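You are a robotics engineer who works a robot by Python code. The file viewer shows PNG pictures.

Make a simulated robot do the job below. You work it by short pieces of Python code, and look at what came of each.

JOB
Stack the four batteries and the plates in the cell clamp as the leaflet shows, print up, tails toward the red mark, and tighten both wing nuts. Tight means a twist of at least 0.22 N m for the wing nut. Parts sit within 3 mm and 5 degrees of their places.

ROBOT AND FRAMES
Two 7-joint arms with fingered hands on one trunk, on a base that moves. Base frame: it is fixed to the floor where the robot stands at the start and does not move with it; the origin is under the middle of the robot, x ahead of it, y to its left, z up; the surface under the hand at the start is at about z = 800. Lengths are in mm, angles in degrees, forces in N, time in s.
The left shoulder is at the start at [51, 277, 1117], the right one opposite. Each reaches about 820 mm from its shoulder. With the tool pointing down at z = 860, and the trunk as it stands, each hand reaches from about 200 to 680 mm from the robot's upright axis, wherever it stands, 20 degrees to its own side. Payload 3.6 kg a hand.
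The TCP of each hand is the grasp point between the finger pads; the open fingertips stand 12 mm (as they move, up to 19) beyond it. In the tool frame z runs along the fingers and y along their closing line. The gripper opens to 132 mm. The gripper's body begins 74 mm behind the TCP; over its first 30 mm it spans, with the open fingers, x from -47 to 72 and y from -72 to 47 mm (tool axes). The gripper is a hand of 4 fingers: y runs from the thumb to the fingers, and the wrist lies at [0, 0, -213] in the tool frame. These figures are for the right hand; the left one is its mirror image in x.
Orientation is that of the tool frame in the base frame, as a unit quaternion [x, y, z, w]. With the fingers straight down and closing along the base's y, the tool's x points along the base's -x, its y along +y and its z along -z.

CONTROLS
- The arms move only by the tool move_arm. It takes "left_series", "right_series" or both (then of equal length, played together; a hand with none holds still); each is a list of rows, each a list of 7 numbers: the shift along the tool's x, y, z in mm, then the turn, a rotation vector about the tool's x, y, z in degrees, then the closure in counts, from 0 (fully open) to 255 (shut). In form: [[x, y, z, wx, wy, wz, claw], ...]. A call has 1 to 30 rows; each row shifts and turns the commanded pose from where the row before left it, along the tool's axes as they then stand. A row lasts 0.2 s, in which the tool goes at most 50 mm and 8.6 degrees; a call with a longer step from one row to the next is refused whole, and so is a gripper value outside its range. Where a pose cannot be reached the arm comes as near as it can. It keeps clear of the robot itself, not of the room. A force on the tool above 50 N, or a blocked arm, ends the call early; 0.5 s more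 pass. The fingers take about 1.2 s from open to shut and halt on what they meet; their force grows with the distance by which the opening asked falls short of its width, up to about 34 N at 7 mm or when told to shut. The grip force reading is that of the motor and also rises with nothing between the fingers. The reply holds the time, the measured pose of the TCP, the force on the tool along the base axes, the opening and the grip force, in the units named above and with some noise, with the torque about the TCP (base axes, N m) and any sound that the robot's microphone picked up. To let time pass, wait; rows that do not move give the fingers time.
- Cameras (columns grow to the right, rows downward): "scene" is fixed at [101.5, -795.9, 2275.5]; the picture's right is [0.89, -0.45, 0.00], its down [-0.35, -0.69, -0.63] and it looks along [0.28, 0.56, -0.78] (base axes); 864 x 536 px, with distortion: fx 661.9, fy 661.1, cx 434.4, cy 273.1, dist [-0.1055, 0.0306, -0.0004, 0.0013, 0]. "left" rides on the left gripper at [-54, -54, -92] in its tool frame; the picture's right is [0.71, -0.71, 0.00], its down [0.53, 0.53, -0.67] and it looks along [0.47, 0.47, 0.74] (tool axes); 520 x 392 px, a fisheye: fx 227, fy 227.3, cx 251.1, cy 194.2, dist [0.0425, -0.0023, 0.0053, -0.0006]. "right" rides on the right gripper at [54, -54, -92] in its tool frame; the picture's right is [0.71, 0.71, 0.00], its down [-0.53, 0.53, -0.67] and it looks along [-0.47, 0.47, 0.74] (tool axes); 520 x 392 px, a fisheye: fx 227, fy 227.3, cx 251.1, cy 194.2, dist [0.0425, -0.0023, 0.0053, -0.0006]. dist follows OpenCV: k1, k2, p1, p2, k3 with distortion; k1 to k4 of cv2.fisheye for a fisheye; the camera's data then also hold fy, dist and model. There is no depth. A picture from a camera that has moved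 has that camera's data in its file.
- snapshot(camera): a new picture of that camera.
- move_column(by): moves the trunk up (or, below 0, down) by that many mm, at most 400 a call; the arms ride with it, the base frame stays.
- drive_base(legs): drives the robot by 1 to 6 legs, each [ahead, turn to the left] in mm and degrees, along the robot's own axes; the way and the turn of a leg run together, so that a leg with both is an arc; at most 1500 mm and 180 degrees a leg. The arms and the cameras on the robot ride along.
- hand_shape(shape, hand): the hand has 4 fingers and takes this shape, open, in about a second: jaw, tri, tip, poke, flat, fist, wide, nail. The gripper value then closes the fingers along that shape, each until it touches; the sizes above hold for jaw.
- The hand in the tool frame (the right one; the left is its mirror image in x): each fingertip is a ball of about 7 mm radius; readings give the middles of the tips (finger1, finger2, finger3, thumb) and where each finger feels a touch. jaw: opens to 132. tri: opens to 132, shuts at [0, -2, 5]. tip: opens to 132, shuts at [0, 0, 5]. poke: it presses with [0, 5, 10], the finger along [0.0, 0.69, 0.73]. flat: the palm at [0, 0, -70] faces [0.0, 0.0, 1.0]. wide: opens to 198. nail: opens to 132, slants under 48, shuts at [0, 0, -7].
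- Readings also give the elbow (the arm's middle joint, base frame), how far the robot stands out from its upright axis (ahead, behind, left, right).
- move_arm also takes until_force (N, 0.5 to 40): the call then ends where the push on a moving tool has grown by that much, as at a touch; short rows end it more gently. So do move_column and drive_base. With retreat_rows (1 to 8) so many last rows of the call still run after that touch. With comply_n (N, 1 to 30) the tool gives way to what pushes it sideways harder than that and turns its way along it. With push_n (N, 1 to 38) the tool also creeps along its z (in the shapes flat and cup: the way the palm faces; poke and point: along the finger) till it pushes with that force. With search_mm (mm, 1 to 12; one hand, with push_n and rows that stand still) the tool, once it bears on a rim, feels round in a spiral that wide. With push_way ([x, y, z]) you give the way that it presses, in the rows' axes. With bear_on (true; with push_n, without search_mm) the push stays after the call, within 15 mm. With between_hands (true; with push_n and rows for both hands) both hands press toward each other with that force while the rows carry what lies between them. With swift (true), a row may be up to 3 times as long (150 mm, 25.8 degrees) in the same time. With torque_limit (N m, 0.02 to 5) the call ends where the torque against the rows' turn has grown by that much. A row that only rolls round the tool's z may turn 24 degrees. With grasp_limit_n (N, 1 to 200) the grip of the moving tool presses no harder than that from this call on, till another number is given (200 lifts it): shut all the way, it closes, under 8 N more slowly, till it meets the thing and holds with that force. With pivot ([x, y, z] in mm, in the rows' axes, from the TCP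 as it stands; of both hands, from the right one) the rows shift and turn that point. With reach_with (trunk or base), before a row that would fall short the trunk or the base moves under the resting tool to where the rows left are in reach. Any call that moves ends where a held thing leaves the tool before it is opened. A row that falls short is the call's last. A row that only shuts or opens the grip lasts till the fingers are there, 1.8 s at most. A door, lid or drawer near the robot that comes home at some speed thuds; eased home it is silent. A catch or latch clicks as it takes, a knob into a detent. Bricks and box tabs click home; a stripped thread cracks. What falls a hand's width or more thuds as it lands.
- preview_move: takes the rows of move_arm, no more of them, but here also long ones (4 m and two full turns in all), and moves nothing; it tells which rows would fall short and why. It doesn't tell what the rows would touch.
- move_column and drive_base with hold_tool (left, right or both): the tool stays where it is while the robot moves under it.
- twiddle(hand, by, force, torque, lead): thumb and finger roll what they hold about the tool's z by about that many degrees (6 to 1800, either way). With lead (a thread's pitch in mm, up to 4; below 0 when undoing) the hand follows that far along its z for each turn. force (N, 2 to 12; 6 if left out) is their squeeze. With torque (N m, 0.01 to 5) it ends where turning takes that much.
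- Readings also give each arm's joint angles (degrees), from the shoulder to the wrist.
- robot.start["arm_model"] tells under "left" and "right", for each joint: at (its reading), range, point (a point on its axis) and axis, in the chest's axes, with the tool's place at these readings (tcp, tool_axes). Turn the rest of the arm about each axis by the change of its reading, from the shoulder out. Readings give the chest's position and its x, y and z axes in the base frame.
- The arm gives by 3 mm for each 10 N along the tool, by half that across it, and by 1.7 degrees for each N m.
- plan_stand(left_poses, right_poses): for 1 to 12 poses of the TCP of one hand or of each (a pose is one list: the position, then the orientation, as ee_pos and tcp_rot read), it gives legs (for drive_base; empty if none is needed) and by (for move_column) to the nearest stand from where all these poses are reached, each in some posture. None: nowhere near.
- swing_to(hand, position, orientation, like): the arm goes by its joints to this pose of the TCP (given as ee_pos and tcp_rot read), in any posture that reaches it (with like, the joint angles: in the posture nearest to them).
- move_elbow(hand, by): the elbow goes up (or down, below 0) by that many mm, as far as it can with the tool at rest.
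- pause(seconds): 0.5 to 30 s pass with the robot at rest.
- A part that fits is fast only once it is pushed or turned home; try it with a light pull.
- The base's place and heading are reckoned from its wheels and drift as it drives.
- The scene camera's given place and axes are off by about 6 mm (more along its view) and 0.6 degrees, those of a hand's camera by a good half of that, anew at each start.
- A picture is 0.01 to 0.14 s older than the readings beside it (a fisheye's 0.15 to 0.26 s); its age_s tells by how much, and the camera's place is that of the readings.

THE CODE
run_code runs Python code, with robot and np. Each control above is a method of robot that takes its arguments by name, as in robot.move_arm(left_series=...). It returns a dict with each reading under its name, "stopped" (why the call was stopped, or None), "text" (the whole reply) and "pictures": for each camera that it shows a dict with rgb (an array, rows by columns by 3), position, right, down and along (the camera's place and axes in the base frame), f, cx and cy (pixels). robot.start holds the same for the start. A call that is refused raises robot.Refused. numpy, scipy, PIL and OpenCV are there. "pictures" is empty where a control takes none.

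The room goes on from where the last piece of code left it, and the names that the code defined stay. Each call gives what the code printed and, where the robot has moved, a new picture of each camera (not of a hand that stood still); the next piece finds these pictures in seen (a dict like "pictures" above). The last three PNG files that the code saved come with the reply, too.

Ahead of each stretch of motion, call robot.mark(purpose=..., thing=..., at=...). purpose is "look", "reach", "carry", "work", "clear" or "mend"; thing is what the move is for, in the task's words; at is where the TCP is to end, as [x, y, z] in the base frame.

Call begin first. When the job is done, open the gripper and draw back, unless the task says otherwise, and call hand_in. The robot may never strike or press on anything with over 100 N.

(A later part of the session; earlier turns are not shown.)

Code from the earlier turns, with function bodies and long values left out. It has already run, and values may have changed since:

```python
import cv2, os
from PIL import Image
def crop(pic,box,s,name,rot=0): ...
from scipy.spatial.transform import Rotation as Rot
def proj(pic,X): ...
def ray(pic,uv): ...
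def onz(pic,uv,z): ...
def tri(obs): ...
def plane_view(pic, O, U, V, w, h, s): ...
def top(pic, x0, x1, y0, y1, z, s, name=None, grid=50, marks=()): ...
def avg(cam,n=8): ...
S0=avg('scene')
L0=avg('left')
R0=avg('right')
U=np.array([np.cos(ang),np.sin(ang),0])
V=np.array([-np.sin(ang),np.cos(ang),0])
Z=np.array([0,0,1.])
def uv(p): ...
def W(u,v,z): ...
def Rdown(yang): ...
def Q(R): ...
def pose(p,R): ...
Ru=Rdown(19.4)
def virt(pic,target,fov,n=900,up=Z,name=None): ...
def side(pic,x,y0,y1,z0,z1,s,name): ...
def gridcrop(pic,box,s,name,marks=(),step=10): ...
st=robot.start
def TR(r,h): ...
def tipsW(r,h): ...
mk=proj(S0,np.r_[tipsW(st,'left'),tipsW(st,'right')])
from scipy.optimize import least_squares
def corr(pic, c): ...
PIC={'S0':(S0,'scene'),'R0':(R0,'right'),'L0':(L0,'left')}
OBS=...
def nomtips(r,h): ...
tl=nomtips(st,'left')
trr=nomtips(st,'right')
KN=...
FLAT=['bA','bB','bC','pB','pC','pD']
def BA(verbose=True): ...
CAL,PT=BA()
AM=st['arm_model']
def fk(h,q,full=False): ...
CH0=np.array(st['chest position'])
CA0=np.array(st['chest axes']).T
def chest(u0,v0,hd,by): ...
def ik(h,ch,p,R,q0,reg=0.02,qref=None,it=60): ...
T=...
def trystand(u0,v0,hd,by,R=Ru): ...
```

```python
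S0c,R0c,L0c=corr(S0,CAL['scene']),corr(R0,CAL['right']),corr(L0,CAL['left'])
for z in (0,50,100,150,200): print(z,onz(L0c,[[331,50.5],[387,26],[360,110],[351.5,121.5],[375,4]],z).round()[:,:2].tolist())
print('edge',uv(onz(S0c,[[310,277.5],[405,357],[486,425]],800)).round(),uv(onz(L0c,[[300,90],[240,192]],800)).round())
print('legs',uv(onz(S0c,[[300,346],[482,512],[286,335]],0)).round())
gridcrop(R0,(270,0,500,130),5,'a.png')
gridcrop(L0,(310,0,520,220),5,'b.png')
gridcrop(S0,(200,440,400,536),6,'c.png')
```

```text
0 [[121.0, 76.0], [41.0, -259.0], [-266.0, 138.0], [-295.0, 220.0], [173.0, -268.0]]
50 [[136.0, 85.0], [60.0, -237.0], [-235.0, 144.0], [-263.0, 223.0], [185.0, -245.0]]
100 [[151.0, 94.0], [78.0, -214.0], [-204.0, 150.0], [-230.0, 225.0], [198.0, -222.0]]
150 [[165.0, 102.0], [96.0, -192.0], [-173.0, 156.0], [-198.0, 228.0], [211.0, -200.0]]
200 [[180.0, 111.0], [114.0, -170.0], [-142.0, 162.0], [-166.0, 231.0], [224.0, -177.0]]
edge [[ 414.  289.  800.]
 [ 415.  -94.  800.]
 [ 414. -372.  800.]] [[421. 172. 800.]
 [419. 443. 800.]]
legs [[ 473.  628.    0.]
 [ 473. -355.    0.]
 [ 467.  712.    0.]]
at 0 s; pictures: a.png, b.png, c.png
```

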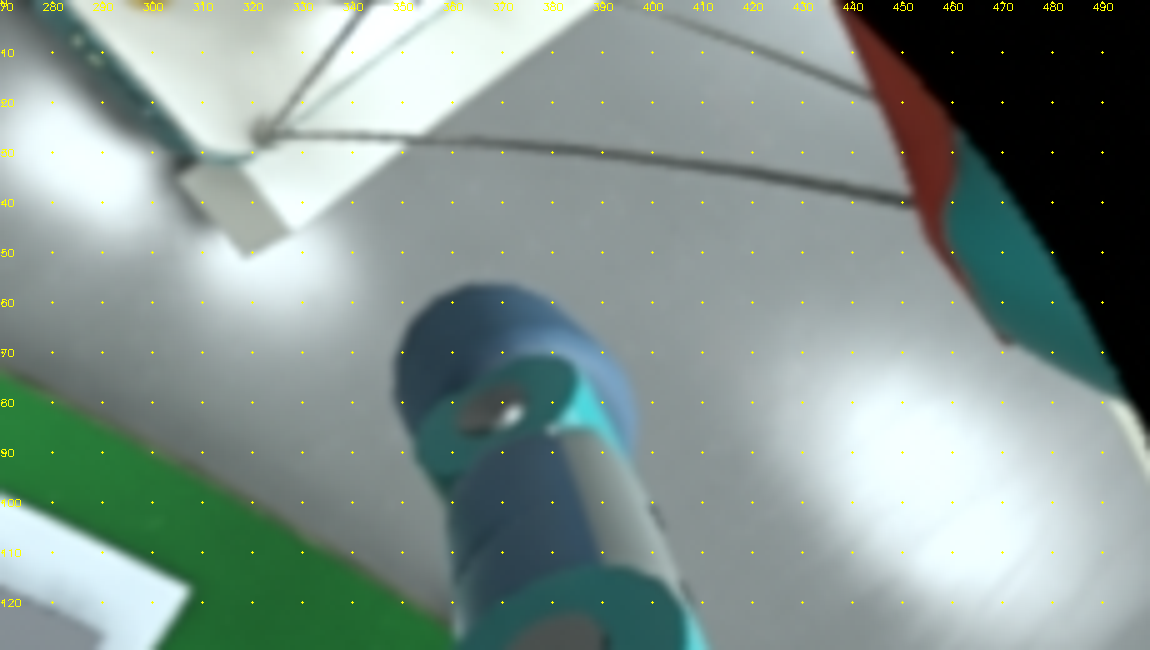

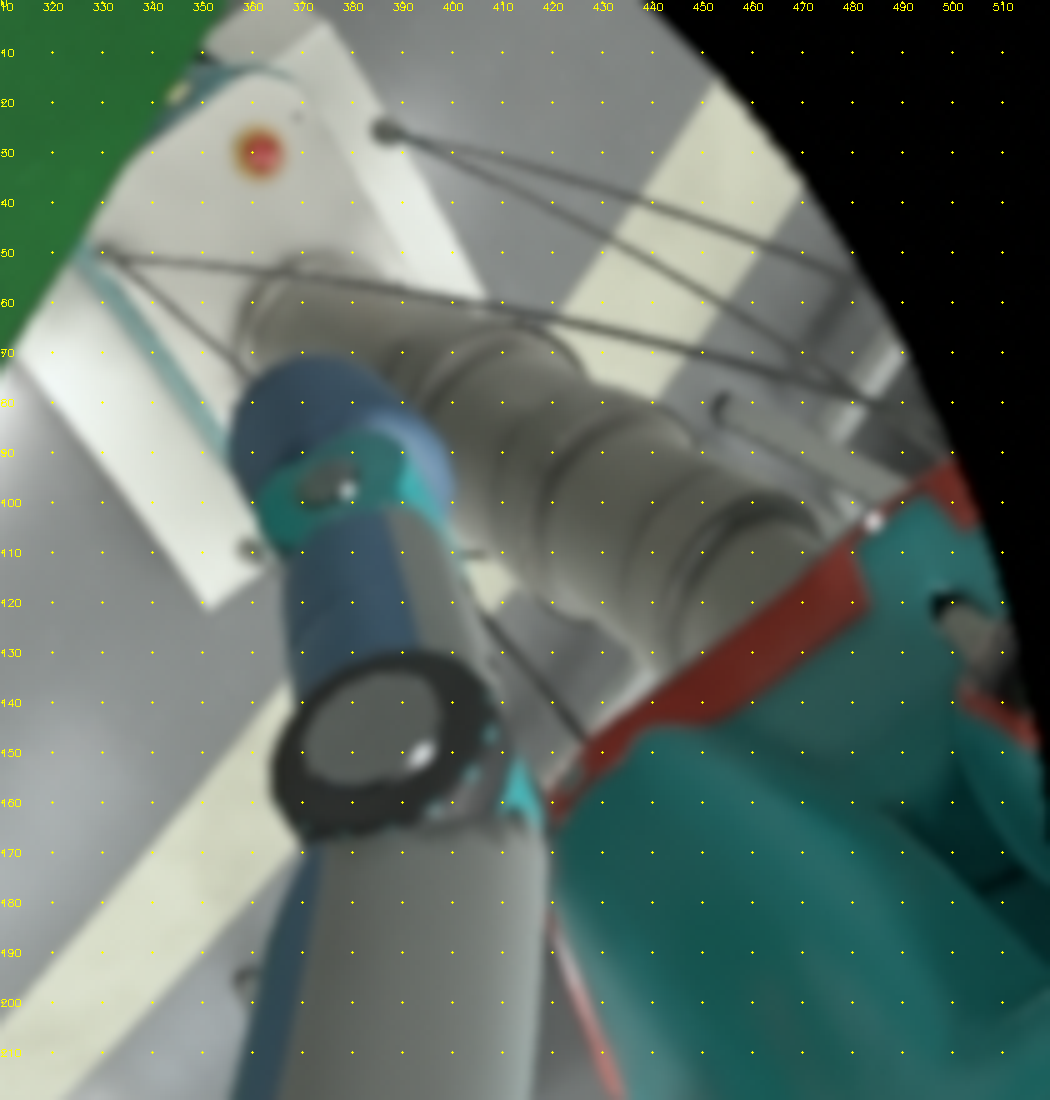

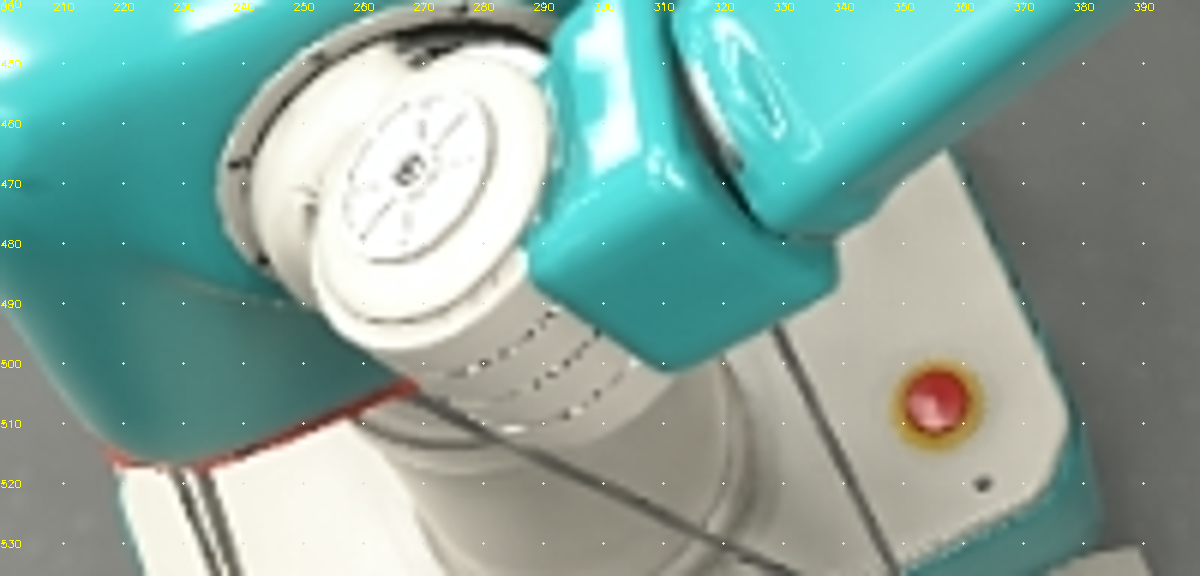

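```python
T={'b0':(520,-88,806),'b0u':(520,-88,880),'b1':(520,-225,806),'b1u':(520,-225,880),'b2':(632,-88,806),'b3':(630,-225,806),'p1':(787,-20,818),'top':(786,-196,818),'p2':(914,-18,818),'p3':(914,-198,818),'p3up':(914,-198,880),'cl':(579,157,815),'clup':(579,157,910),'mid':(570,20,910),'bl':(579,224,880),'br':(579,90,880)}
def ext(d): return 112*np.cos(np.radians(d))+165*abs(np.sin(np.radians(d)))
out=[]
for d in (0,15,30,45,60,75,90):
  u0=398-ext(d);best=None
  for v0 in range(-100,300,20):
    for by in range(0,301,25):
        c,A=chest(u0,v0,19.4+d,by);sh=c+A@np.array([39,-277,21])
        ds=[np.linalg.norm(W(*t)+213*Z-sh) for t in T.values()]
        m=min((min(ds)-215)/2,595-max(ds))
        if best is None or m>best[0]: best=(round(m),round(u0),v0,by,round(min(ds)),round(max(ds)),uv(sh).round())
  print(d,best)
```

```text
0 (-7, 286, 160, 50, 200, 602, array([ 336., -117., 1166.]))
15 (0, 247, 140, 125, 214, 594, array([ 367., -115., 1241.]))
30 (9, 219, 100, 175, 233, 584, array([ 400., -115., 1291.]))
45 (16, 202, 0, 200, 248, 577, array([ 433., -161., 1316.]))
60 (26, 199, -20, 250, 280, 569, array([ 464., -115., 1366.]))
75 (31, 210, -100, 250, 277, 550, array([ 490., -123., 1366.]))
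90 (34, 233, -100, 275, 283, 561, array([ 510.,  -50., 1391.]))
at 0 s; pictures: none, as the robot has not moved
```

```python
Rm=Rdown(199.4)
def trystand(u0,v0,hd,by,R,q0):
    ch=chest(u0,v0,hd,by);print('stand',u0,v0,hd,by)
    for k,t in T.items():
        q,e,er,pts=ik('right',ch,W(*t),R,q0)
        print('  ',k,q.round(),round(e,1),round(er,1),uv(pts[3]).round())
trystand(198,72,79.4,240,Rm,[10,70,-50,100,60,-60,-70])
trystand(198,40,64.4,210,Rm,[10,70,-50,100,60,-60,-70])
```

```text
stand 198 72 79.4 240
   b0 [-23.  68. -59. 125.   5. -54. -51.] 0.0 0.0 [ 653. -256. 1213.]
   b0u [-26.  78. -57. 140.   6. -59. -46.] 0.0 0.0 [ 677. -257. 1267.]
   b1 [-47.  71. -49. 115. -12. -32. -45.] 0.0 0.0 [ 617. -311. 1278.]
   b1u [-55.  84. -47. 129. -20. -36. -33.] 0.0 0.0 [ 650. -296. 1342.]
   b2 [-19.  79. -53. 116.  26. -39. -63.] 0.0 0.0 [ 693. -236. 1260.]
   b3 [-41.  81. -45. 106.  10. -19. -57.] 0.0 0.0 [ 661. -282. 1301.]
   p1 [   0.   80.  -51.   94.   69.  -39. -101.] 0.0 0.0 [ 728. -183. 1263.]
   top [ -16.   89.  -59.   87.  103.  -13. -138.] 0.0 0.0 [ 713. -223. 1310.]
   p2 [  11.   71.  -46.   60.   92.  -48. -139.] 0.0 0.0 [ 733. -139. 1222.]
   p3 [ -11.   72.  -31.   48.  109.  -46. -170.] 0.0 0.0 [ 700. -208. 1225.]
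   p3up [ -17.   87.  -38.   63.  123.  -40. -167.] 0.0 0.0 [ 716. -218. 1303.]
   cl [ 16.  52. -60. 112.  38. -72. -60.] 0.0 0.0 [ 696.  -84. 1137.]
   clup [ 20.  60. -55. 128.  46. -83. -55.] 0.0 0.0 [ 726.  -86. 1179.]
   mid [ -4.  78. -53. 142.  32. -69. -52.] 0.0 0.0 [ 718. -194. 1250.]
   bl [ 27.  50. -57. 114.  46. -83. -58.] 0.0 0.0 [ 709.  -28. 1148.]
   br [  8.  67. -56. 131.  38. -74. -56.] 0.0 0.0 [ 718. -143. 1194.]
stand 198 40 64.4 210
   b0 [ -0.  65. -63. 129.  23. -68. -66.] 0.0 0.0 [ 614. -328. 1151.]
   b0u [ -33.   27.  -11.  142.   18. -100. -115.] 0.1 0.0 [ 388. -345. 1070.]
   b1 [-23.  81. -57. 127.  13. -45. -65.] 0.0 0.0 [ 591. -394. 1243.]
   b1u [-27.  95. -53. 141.  11. -45. -57.] 0.0 0.0 [ 615. -384. 1316.]
   b2 [  7.  73. -57. 117.  43. -57. -81.] 0.0 0.0 [ 648. -319. 1192.]
   b3 [-13.  87. -54. 116.  40. -35. -85.] 0.0 0.0 [ 625. -372. 1268.]
   p1 [  25.   65.  -53.   88.   66.  -61. -108.] 0.0 0.0 [ 686. -246. 1180.]
   top [   5.   83.  -51.   91.   79.  -42. -124.] 0.0 0.0 [ 657. -334. 1250.]
   p2 [  39.   54.  -51.   47.   78.  -63. -139.] 0.0 0.0 [ 702. -162. 1166.]
   p3 [  21.   68.  -47.   51.   91.  -56. -157.] 0.0 0.0 [ 682. -265. 1190.]
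   p3up [  19.   78.  -44.   64.   93.  -60. -151.] 0.0 0.0 [ 683. -295. 1238.]
   cl [ 34.  37. -63. 100.  44. -81. -71.] 0.0 0.0 [ 651. -116. 1093.]
   clup [ 39.  42. -58. 114.  53. -93. -65.] 0.0 0.0 [ 679. -115. 1126.]
   mid [ 22.  62. -56. 135.  48. -86. -64.] 0.0 0.0 [ 676. -247. 1161.]
   bl [ 44.  31. -60.  97.  51. -89. -69.] 0.0 0.0 [ 659.  -53. 1115.]
   br [ 30.  50. -59. 121.  48. -87. -66.] 0.0 0.0 [ 674. -181. 1126.]
at 0 s; pictures: none, as the robot has not moved
```

```python
def L(p): return [round(float(x),1) for x in p]
def show(r,h='right'):
    p,R=TR(r,h)
    print('t',r['time_s'],'stop:',r['stopped'],'| uvz',uv(p).round(1),'yaw',round(np.degrees(np.arctan2(R[1,1],R[0,1]))%360,2),'zax',uv(R[:,2]).round(3),'F',uv(np.array(r[h+'_force'])).round(1),'M',uv(np.array(r[h+'_moment'])).round(2),'w',r[h+'_grip_width'],'gf',r[h+'_gripper_force'])
    print('   q',r[h+'_joint angles'],'elbow',uv(np.array(r[h+'_elbow'])).round(),'tips',r[h+'_fingertips'],{k:v for k,v in r.items() if any(s in k for s in('sound','touch','short','heard'))})
robot.mark(purpose='reach',thing='first battery',at=L(W(632,-88,806)))
r=robot.move_column(by=220);show(r)
r=robot.drive_base(legs=[[212,64.6]]);print(r['text'])
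```

```text
t 3.2 stop: None | uvz [ 410.2 -193.  1391.2] yaw 89.77 zax [-0.002  0.001 -1.   ] F [-0.1  0.1  0.6] M [0.01 0.01 0.01] w 131.9 gf 0.1
   q [111.4, 28.5, -58.0, 64.7, 105.4, -115.3, -23.0] elbow [ 212. -365. 1476.] tips [[71.9, 0.6, 5.2], [0.4, 72.0, 4.6], [-71.9, 0.4, 5.7], [0.2, -72.9, 5.5]] {}
time_s: 7.1
left_ee_pos: [86.7, 615.2, 1339.6]
left_tcp_rot: [-0.535, 0.845, 0.0, -0.001]
left_force: [0.4, 0.1, -0.5]
left_moment: [-0.02, 0.02, -0.01]
left_grip_width: 131.9
left_gripper_force: 0.1
left_shape: jaw
left_fingertips: [[-72.9, -0.1, 4.9], [0.1, 72.5, 4.5], [73.1, -0.4, 4.3], [0.0, -72.3, 5.7]]
left_joint angles: [88.7, 73.2, -51.1, 95.7, -72.2, 115.5, -41.8]
left_elbow: [-150.9, 515.2, 1420.1]
right_ee_pos: [440.4, 473.4, 1391.7]
right_tcp_rot: [-0.535, 0.845, 0.0, -0.001]
right_force: [-0.3, 1.0, 0.4]
right_moment: [0.0, 0.02, -0.02]
right_grip_width: 131.9
right_gripper_force: 0.0
right_shape: jaw
right_fingertips: [[71.9, 0.6, 5.2], [0.4, 72.0, 4.6], [-71.9, 0.4, 5.7], [0.2, -72.9, 5.5]]
right_joint angles: [111.5, 28.4, -57.9, 64.7, 105.4, -115.3, -22.9]
right_elbow: [589.1, 259.8, 1480.1]
trunk travel left (down, up): [-594.0, 82.0]
robot x, y, heading: [205.7, 87.4, 64.7]
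stands out: [530.0, 261.0, 578.0, 350.0]
chest position: [208.0, 87.9, 1315.7]
chest axes: [[0.4273, 0.9041, -0.0023], [-0.9041, 0.4273, -0.0001], [0.0009, 0.0021, 1.0]]
at 7 s; pictures: scene, right, left
```

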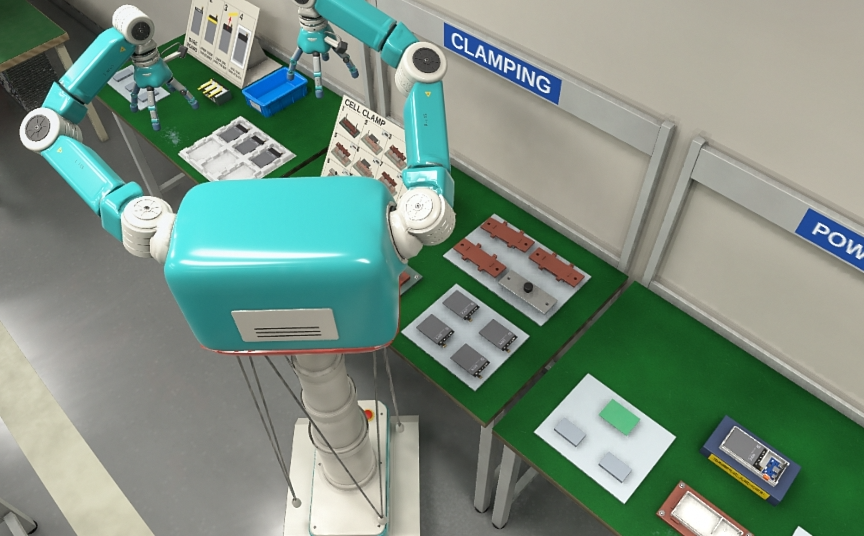

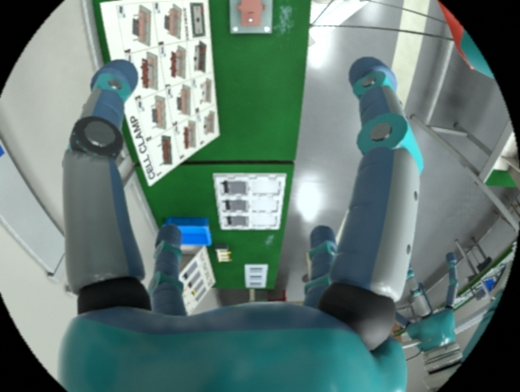

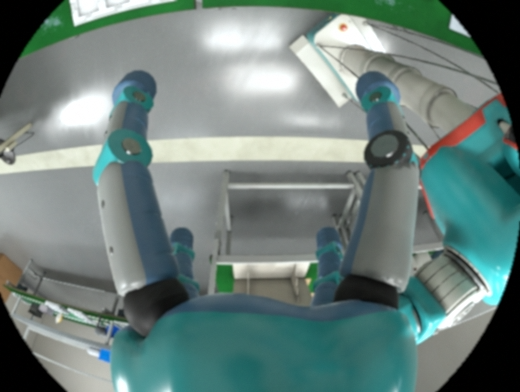

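```python
rD=r
S1=avg('scene');R1=avg('right',12);L1=avg('left',4)
R1c=corr(R1,CAL['right']);S1c=corr(S1,CAL['scene'])
BRl=PT['lBR'];d=PT['lTL']-BRl;upl=(d@U)*U+d[2]*Z;H=np.linalg.norm(upl);upl/=H
im=plane_view(R1c,BRl+V*(d@V+30)+upl*(H+30),-V,-upl,d@V+60,H+60,3);Image.fromarray(im).save('a.png')
def topuv(pic,u0,u1,v0,v1,z,s,name=None,grid=50,marks=(),lines=()):
    im=plane_view(pic,W(u1,v1,z),-V,-U,v1-v0,u1-u0,s).copy()
    px=lambda u,v:(int(round((v1-v)*s)),int(round((u1-u)*s)))
    if grid:
        for u in np.arange(np.ceil(u0/grid)*grid,u1,grid):
            cv2.putText(im,str(int(u)),(2,px(u,0)[1]+4),0,0.4,(255,255,0),1)
            for v in np.arange(np.ceil(v0/grid)*grid,v1,grid): cv2.drawMarker(im,px(u,v),(255,255,0),cv2.MARKER_CROSS,4,1)
        for v in np.arange(np.ceil(v0/grid)*grid,v1,grid): cv2.putText(im,str(int(v)),(px(0,v)[0]-12,12),0,0.4,(255,255,0),1)
    for m in marks: cv2.drawMarker(im,px(m[0],m[1]),(0,255,255),cv2.MARKER_TILTED_CROSS,9,1)
    for a,b in lines: cv2.line(im,px(*a[:2]),px(*b[:2]),(0,255,255),1)
    if name: Image.fromarray(im).save(name)
    return im
topuv(R1c,380,1080,0,900,800,1.4,'b.png')
topuv(S1c,440,1000,-320,100,809,2.2,'c.png',grid=20);
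```

```text
at 7 s; pictures: a.png, b.png, c.png
```

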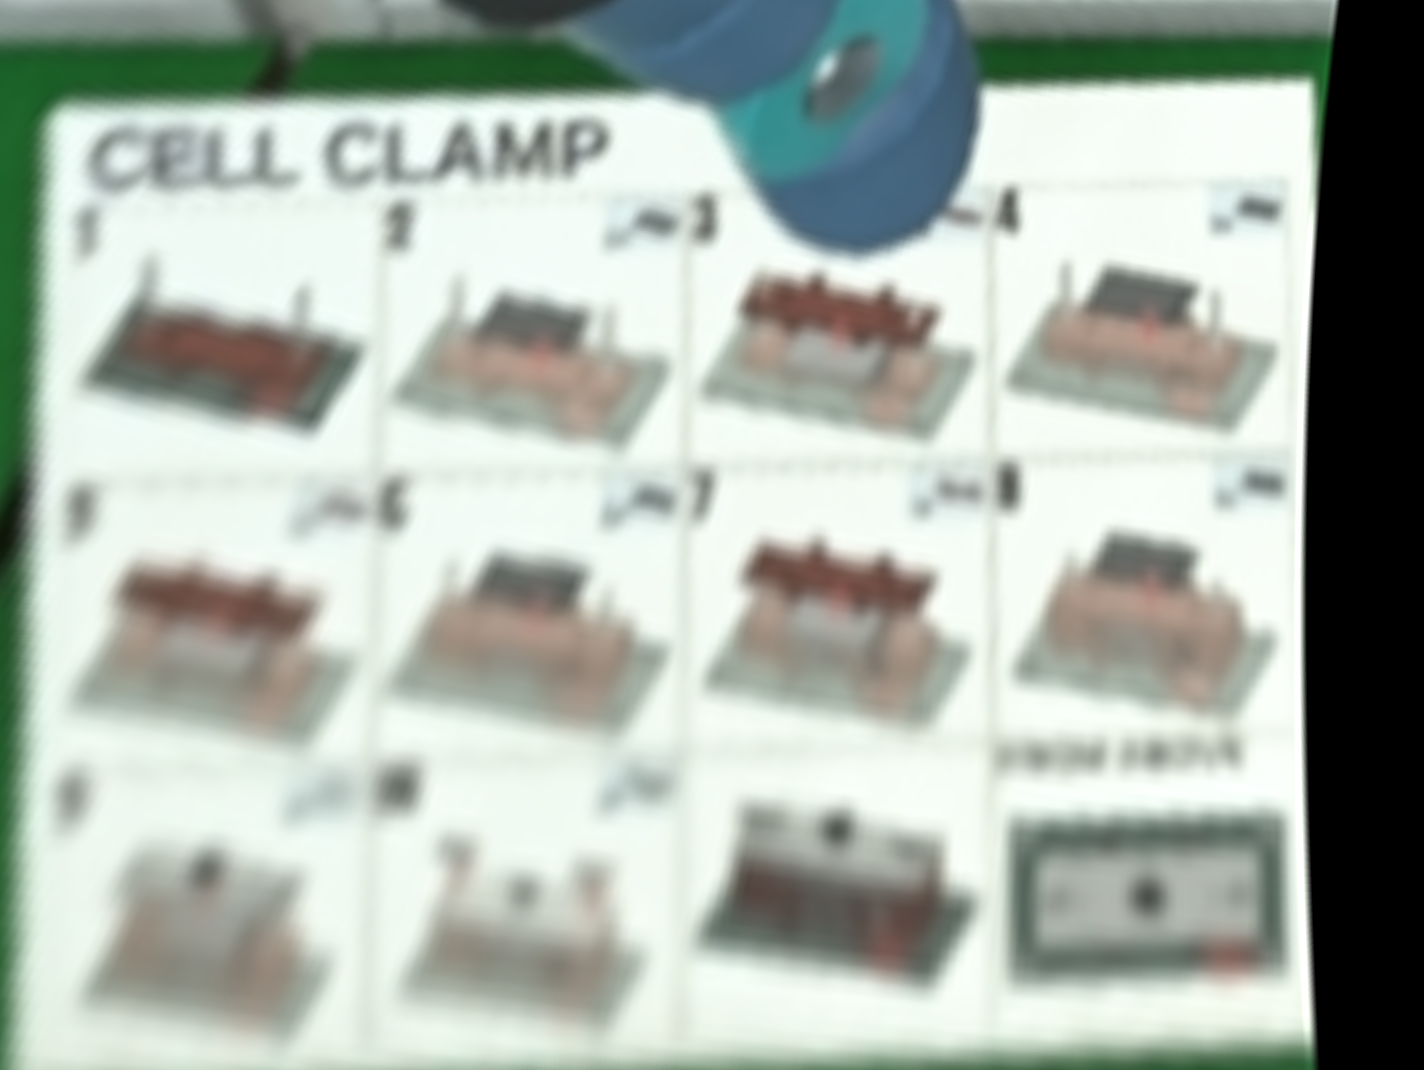

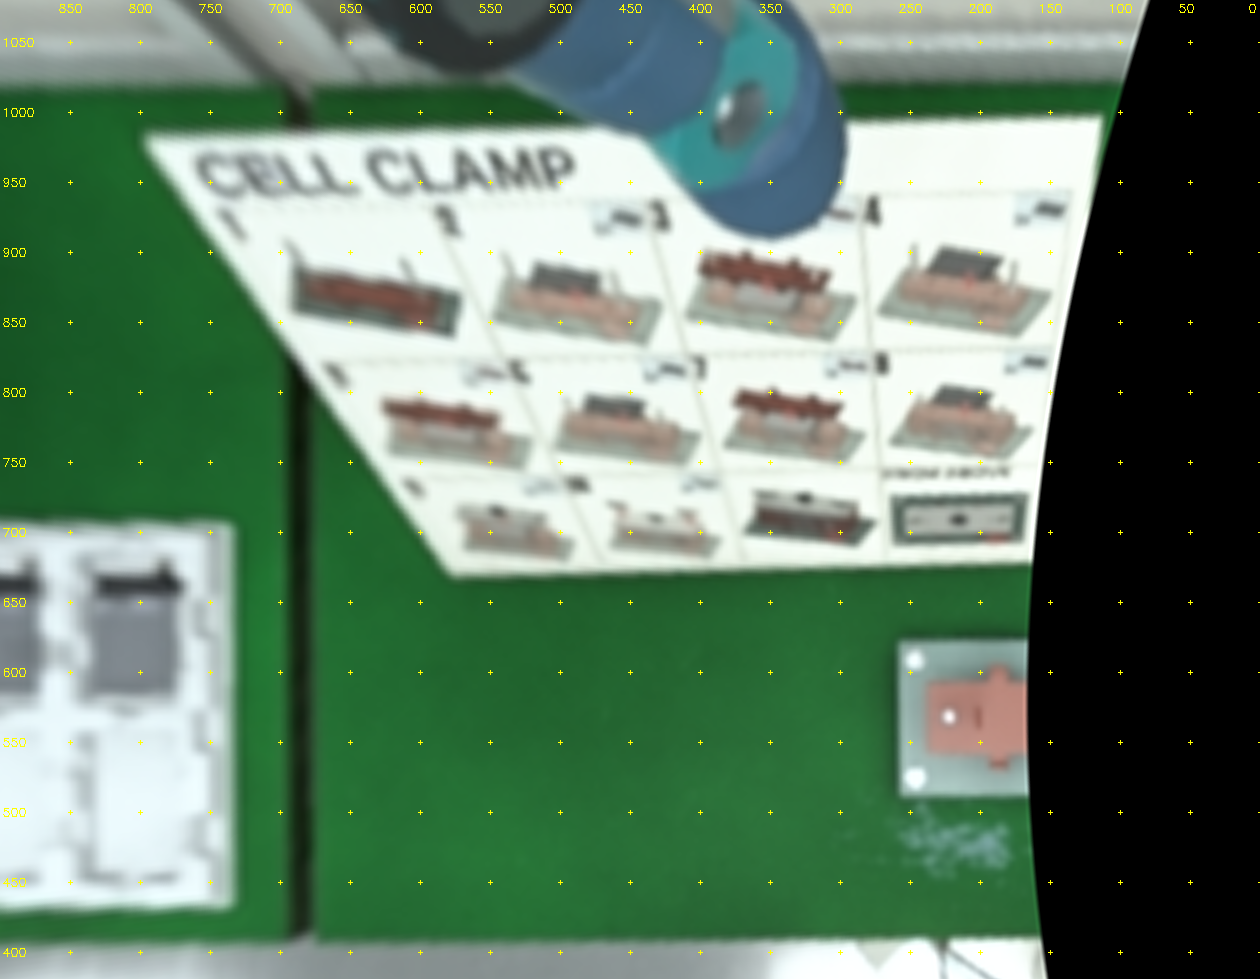

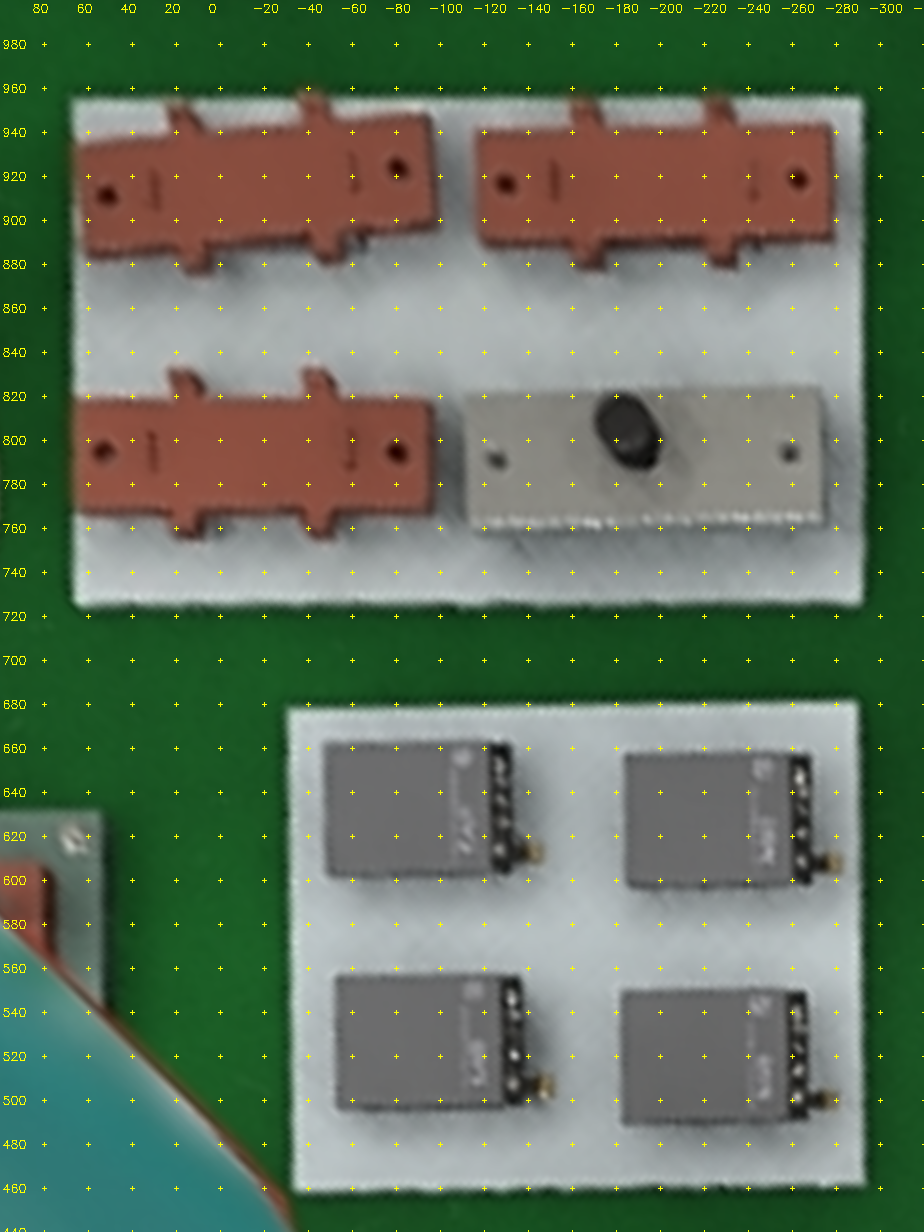

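```python
from scipy.interpolate import PchipInterpolator
from scipy.spatial.transform import Slerp
last=rD
def cnt(w): return float(np.clip(255*(1-w/132),0,255))
GR={'right':0.0}
def mkrows(wps,h='right',step=45,astep=8,grip=None,gfrom=0.0,gto=1.0,n=None,start=None,ease=True):
    p0,R0_=TR(last,h) if start is None else start
    Ps=[p0]+[np.asarray(w[0],float) for w in wps];Rs=[R0_]
    for w in wps: Rs.append(Rs[-1] if w[1] is None else w[1])
    seg=[max(np.linalg.norm(Ps[i+1]-Ps[i])/step,np.degrees(Rot.from_matrix(Rs[i].T@Rs[i+1]).magnitude())/astep,1e-3) for i in range(len(wps))]
    s=np.r_[0,np.cumsum(seg)]
    f=PchipInterpolator(s,uv(np.array(Ps)),axis=0);sl=Slerp(s,Rot.from_matrix(np.array(Rs)))
    N=n or int(np.ceil(s[-1]))+(1 if ease and s[-1]>1.5 else 0)
    while True:
        wt=np.ones(N)
        if ease and N>=3: wt[0]=wt[-1]=.5
        ss=np.clip(np.r_[0,np.cumsum(wt)]/wt.sum()*s[-1],0,s[-1])
        pp=np.array([W(*x) for x in f(ss)]);RR=sl(ss).as_matrix();rows=[]
        g0=GR[h];g1=g0 if grip is None else grip
        for i in range(N):
            a=np.clip(((i+1)/N-gfrom)/(gto-gfrom),0,1)
            rows.append(list(RR[i].T@(pp[i+1]-pp[i]))+list(Rot.from_matrix(RR[i].T@RR[i+1]).as_rotvec(degrees=True))+[g0+(g1-g0)*a])
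        A=np.array(rows)
        if np.linalg.norm(A[:,:3],axis=1).max()<49.5 and np.linalg.norm(A[:,3:6],axis=1).max()<8.5: break
        N+=1
    return [[float(x) for x in r_] for r_ in rows]
def run(rows,h='right',quiet=False,**kw):
    global last
    r=robot.move_arm(**{h+'_series':rows},**kw);last=r;GR[h]=rows[-1][6]
    if not quiet: show(r,h)
    ex=[l for l in r['text'].split('\n') if not l.startswith(('left_','right_','time_s','trunk travel','robot x','stands out','chest '))]
    if ex: print('   >>',ex)
    return r
def go(wps,h='right',kw={},**k): return run(mkrows(wps,h,**k),h,**kw)
rows=mkrows([(W(590,90,1010),Rm)],grip=cnt(80))
print(len(rows),robot.preview_move(right_series=rows)['text'])
last=robot.hand_shape(shape='tip',hand='right');show(last)
go([(W(590,90,1010),Rm)],grip=cnt(80));
```

```text
11 every row is in reach
right fingertips at the last pose, as now bent (base frame): [[552.0, 213.0, 1007.0], [460.0, 258.0, 1006.0], [504.0, 349.0, 1007.0], [597.0, 306.0, 1007.0]]
t 8.0 stop: None | uvz [ 573.7  301.  1392.3] yaw 154.68 zax [-0.002 -0.    -1.   ] F [ 0.3  0.9 -0.3] M [0.01 0.01 0.01] w 132.0 gf 0.1
   q [111.5, 28.3, -58.0, 64.6, 105.4, -115.3, -23.0] elbow [ 642.   49. 1480.] tips [[93.8, -0.6, -7.5], [0.4, 72.0, 4.6], [-94.1, -0.2, -8.1], [0.2, -72.9, 5.5]] {}
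t 11.3 stop: None | uvz [ 589.9   90.8 1014.5] yaw 199.38 zax [-0.002 -0.004 -1.   ] F [0.2 0.6 0.8] M [0.03 0.02 0.04] w 79.8 gf 0.1
   q [69.5, 58.8, -85.1, 131.3, 73.3, -76.2, -46.2] elbow [ 764. -128. 1307.] tips [[96.5, 0.6, -9.8], [0.1, 45.8, 4.7], [-96.6, 0.2, -10.2], [0.7, -47.8, 5.9]] {}
   >> ["right joints allow a turn about the tool's z of: [230.0, -130.0]"]
at 11 s; pictures: scene, right
```

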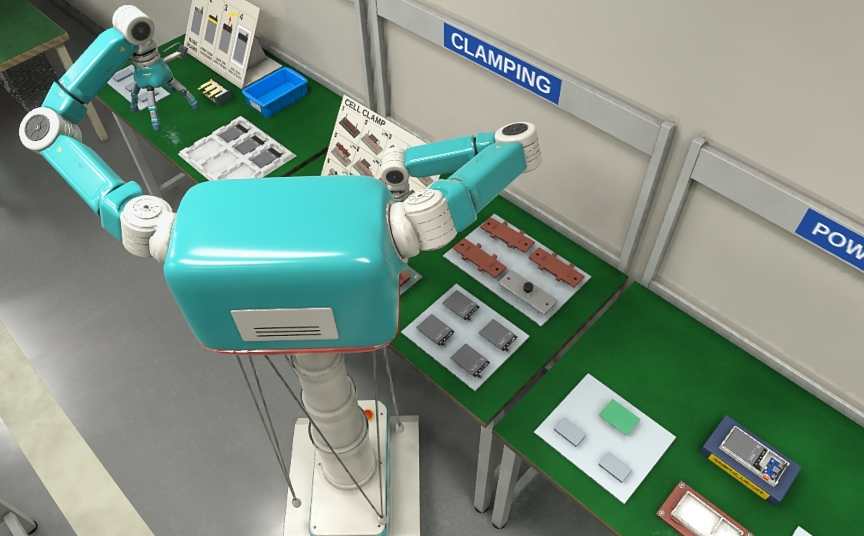

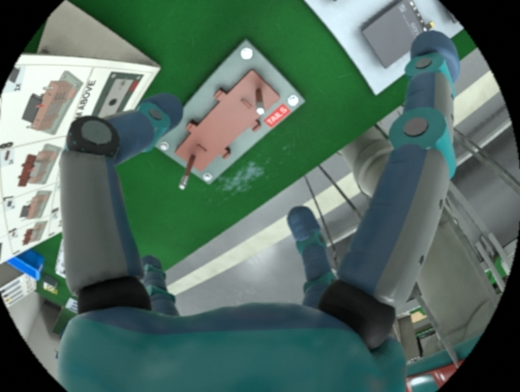

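```python
def snap(n=6,h='right'):
    ps=[];rs=[]
    for i in range(n):
        r=robot.snapshot(camera=h);ps.append(r['pictures'][h]);rs.append(r)
    p=dict(ps[-1]);p['rgb']=np.clip(np.mean([q['rgb'].astype(float) for q in ps],0)+.5,0,255).astype(np.uint8)
    for k in ('position','right','down','along'): p[k]=np.mean([q[k] for q in ps],0)
    return p,ps,rs
R2,ps,rs=snap(8);print(rs[0].keys());print(np.array([q['position'] for q in ps]),np.array([q['along'] for q in ps]))
p,R=TR(last,'right');print(R.T@(R2['position']-p))
R2c=corr(R2,CAL['right'])
def toolplane(pic,p,R,axis,off,a0,a1,z0,z1,s,name):
    e=R[:,axis];o=R[:,1-axis]
    im=plane_view(pic,p+e*a0+o*off+R[:,2]*z0,e,R[:,2],a1-a0,z1-z0,s).copy()
    for a in range(a0,a1,10):
        cv2.putText(im,str(a),(int((a-a0)*s)-8,10),0,0.35,(255,255,0),1)
        for z in range(z0,z1,10): cv2.circle(im,(int((a-a0)*s),int((z-z0)*s)),1,(255,255,0),-1)
    for z in range(z0,z1,10): cv2.putText(im,str(z),(0,int((z-z0)*s)+4),0,0.35,(255,255,0),1)
    Image.fromarray(im).save(name)
toolplane(R2c,p,R,0,0,-120,120,-120,30,5,'a.png')
toolplane(R2c,p,R,1,0,-120,120,-120,30,5,'b.png')
topuv(R2c,490,660,30,290,812,5,'c.png',grid=10);
```

```text
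dict_keys(['stopped', 'text', 'taken', 'pictures'])
[[ 595.3  248.8 1104.2]
 [ 595.3  248.8 1104.2]
 [ 595.3  248.8 1104.2]
 [ 595.3  248.8 1104.2]
 [ 595.3  248.8 1104.2]
 [ 595.3  248.8 1104.2]
 [ 595.3  248.8 1104.2]
 [ 595.3  248.8 1104.2]] [[-0.6035  0.2847 -0.7447]
 [-0.6035  0.2847 -0.7447]
 [-0.6035  0.2847 -0.7447]
 [-0.6035  0.2847 -0.7447]
 [-0.6035  0.2847 -0.7447]
 [-0.6035  0.2847 -0.7447]
 [-0.6035  0.2847 -0.7447]
 [-0.6035  0.2847 -0.7447]]
[ 54.22238913 -54.11389546 -89.60110956]
at 11 s; pictures: a.png, b.png, c.png
```

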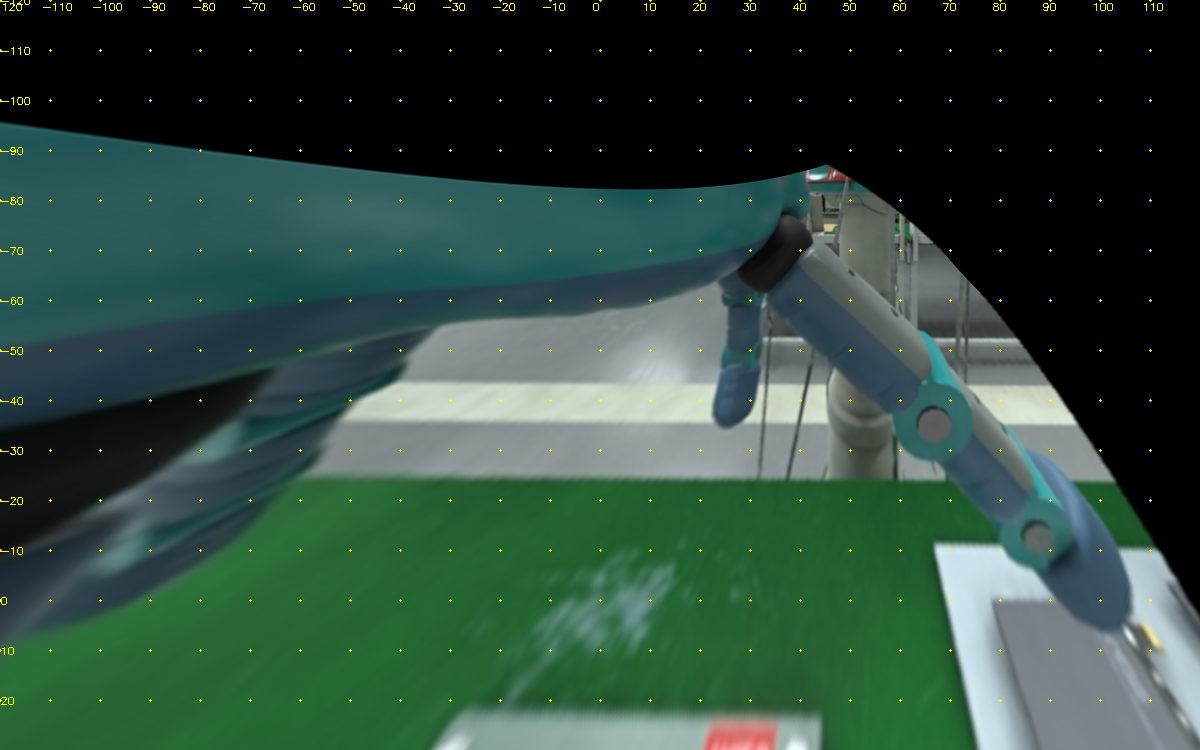

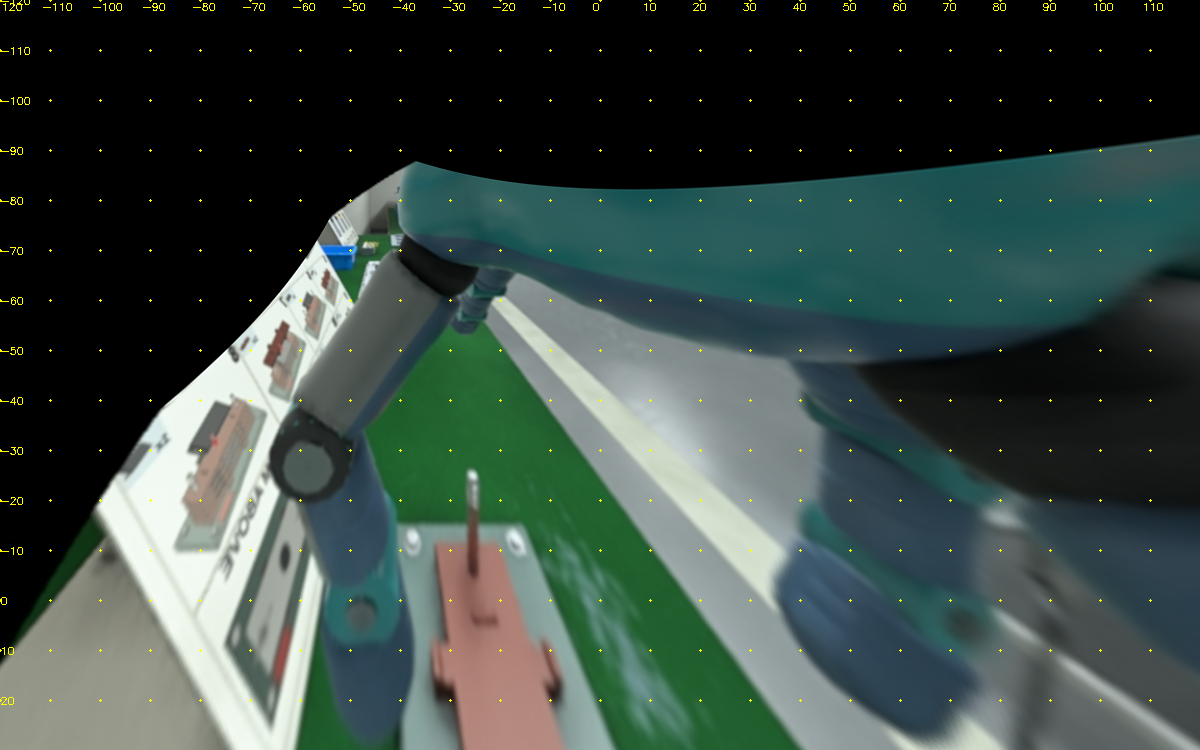

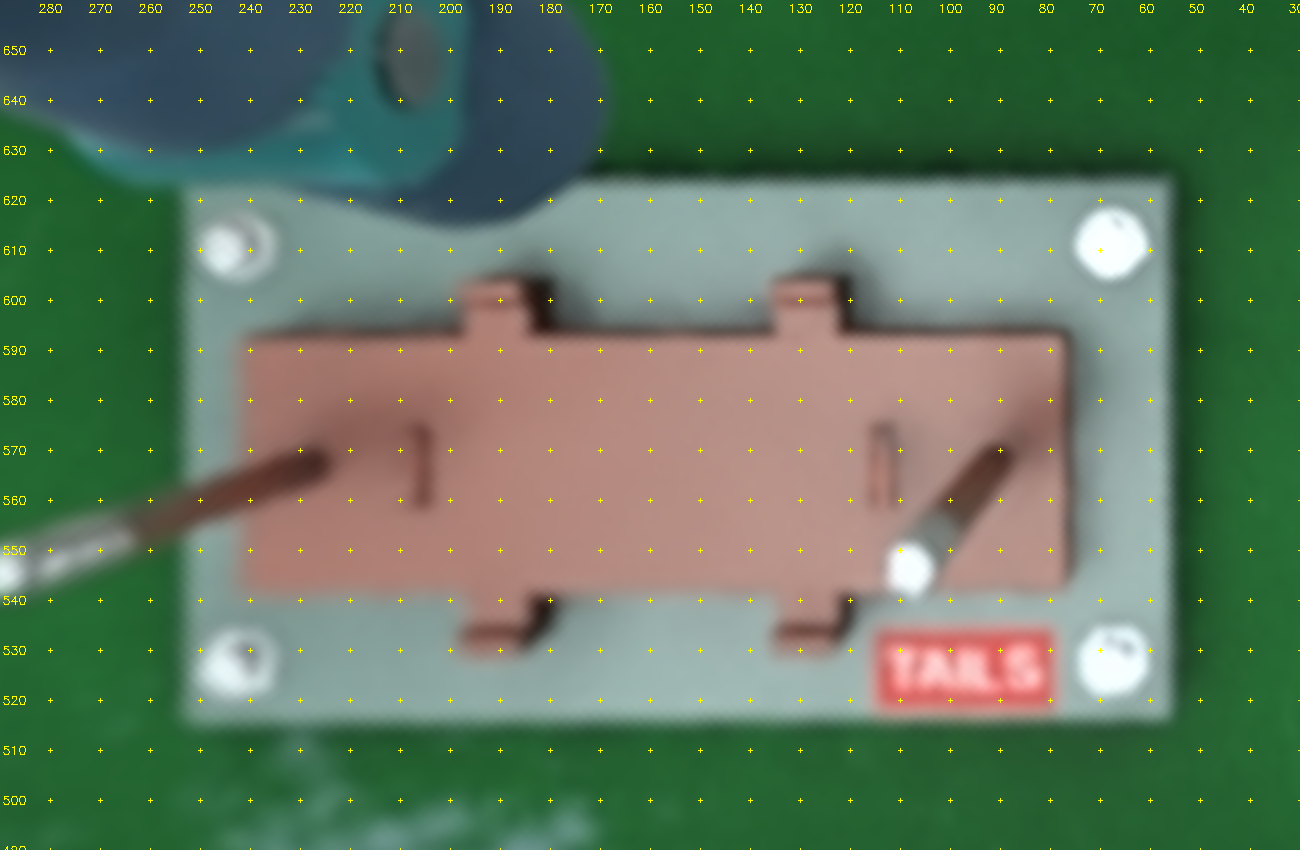

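```python
YO=-13
robot.mark(purpose='reach',thing='first battery',at=L(W(622,-91,813)))
go([(W(621,-75,915),Rdown(199.4+YO)),(W(622,-91,872),None)],grip=cnt(78))
R3,_,_=snap(8);r3=last;R3c=corr(R3,CAL['right'])
p,R=TR(last,'right');print(R.T@(R3['position']-p))
gridcrop(R3,(100,0,420,260),4,'a.png')
gridcrop(R2,(140,0,440,200),4.5,'b.png')
topuv(R3c,470,690,-180,10,809,5,'c.png',grid=10);
```

```text
t 13.1 stop: None | uvz [621.1 -91.  868.1] yaw 186.32 zax [-0.002  0.004 -1.   ] F [-0.1 -0.2 -0.4] M [ 0.01 -0.    0.05] w 79.0 gf 0.1
   q [40.8, 78.2, -97.5, 130.8, 39.5, -54.1, -42.0] elbow [ 732. -284. 1271.] tips [[96.5, 0.6, -9.8], [0.1, 45.8, 4.7], [-96.6, 0.2, -10.2], [-0.4, -46.3, 5.4]] {}
   >> ["right joints allow a turn about the tool's z of: [320.0, -160.0]"]
[ 54.7109857  -53.73238586 -90.20714359]
at 13 s; pictures: scene, right, a.png, b.png, c.png
```

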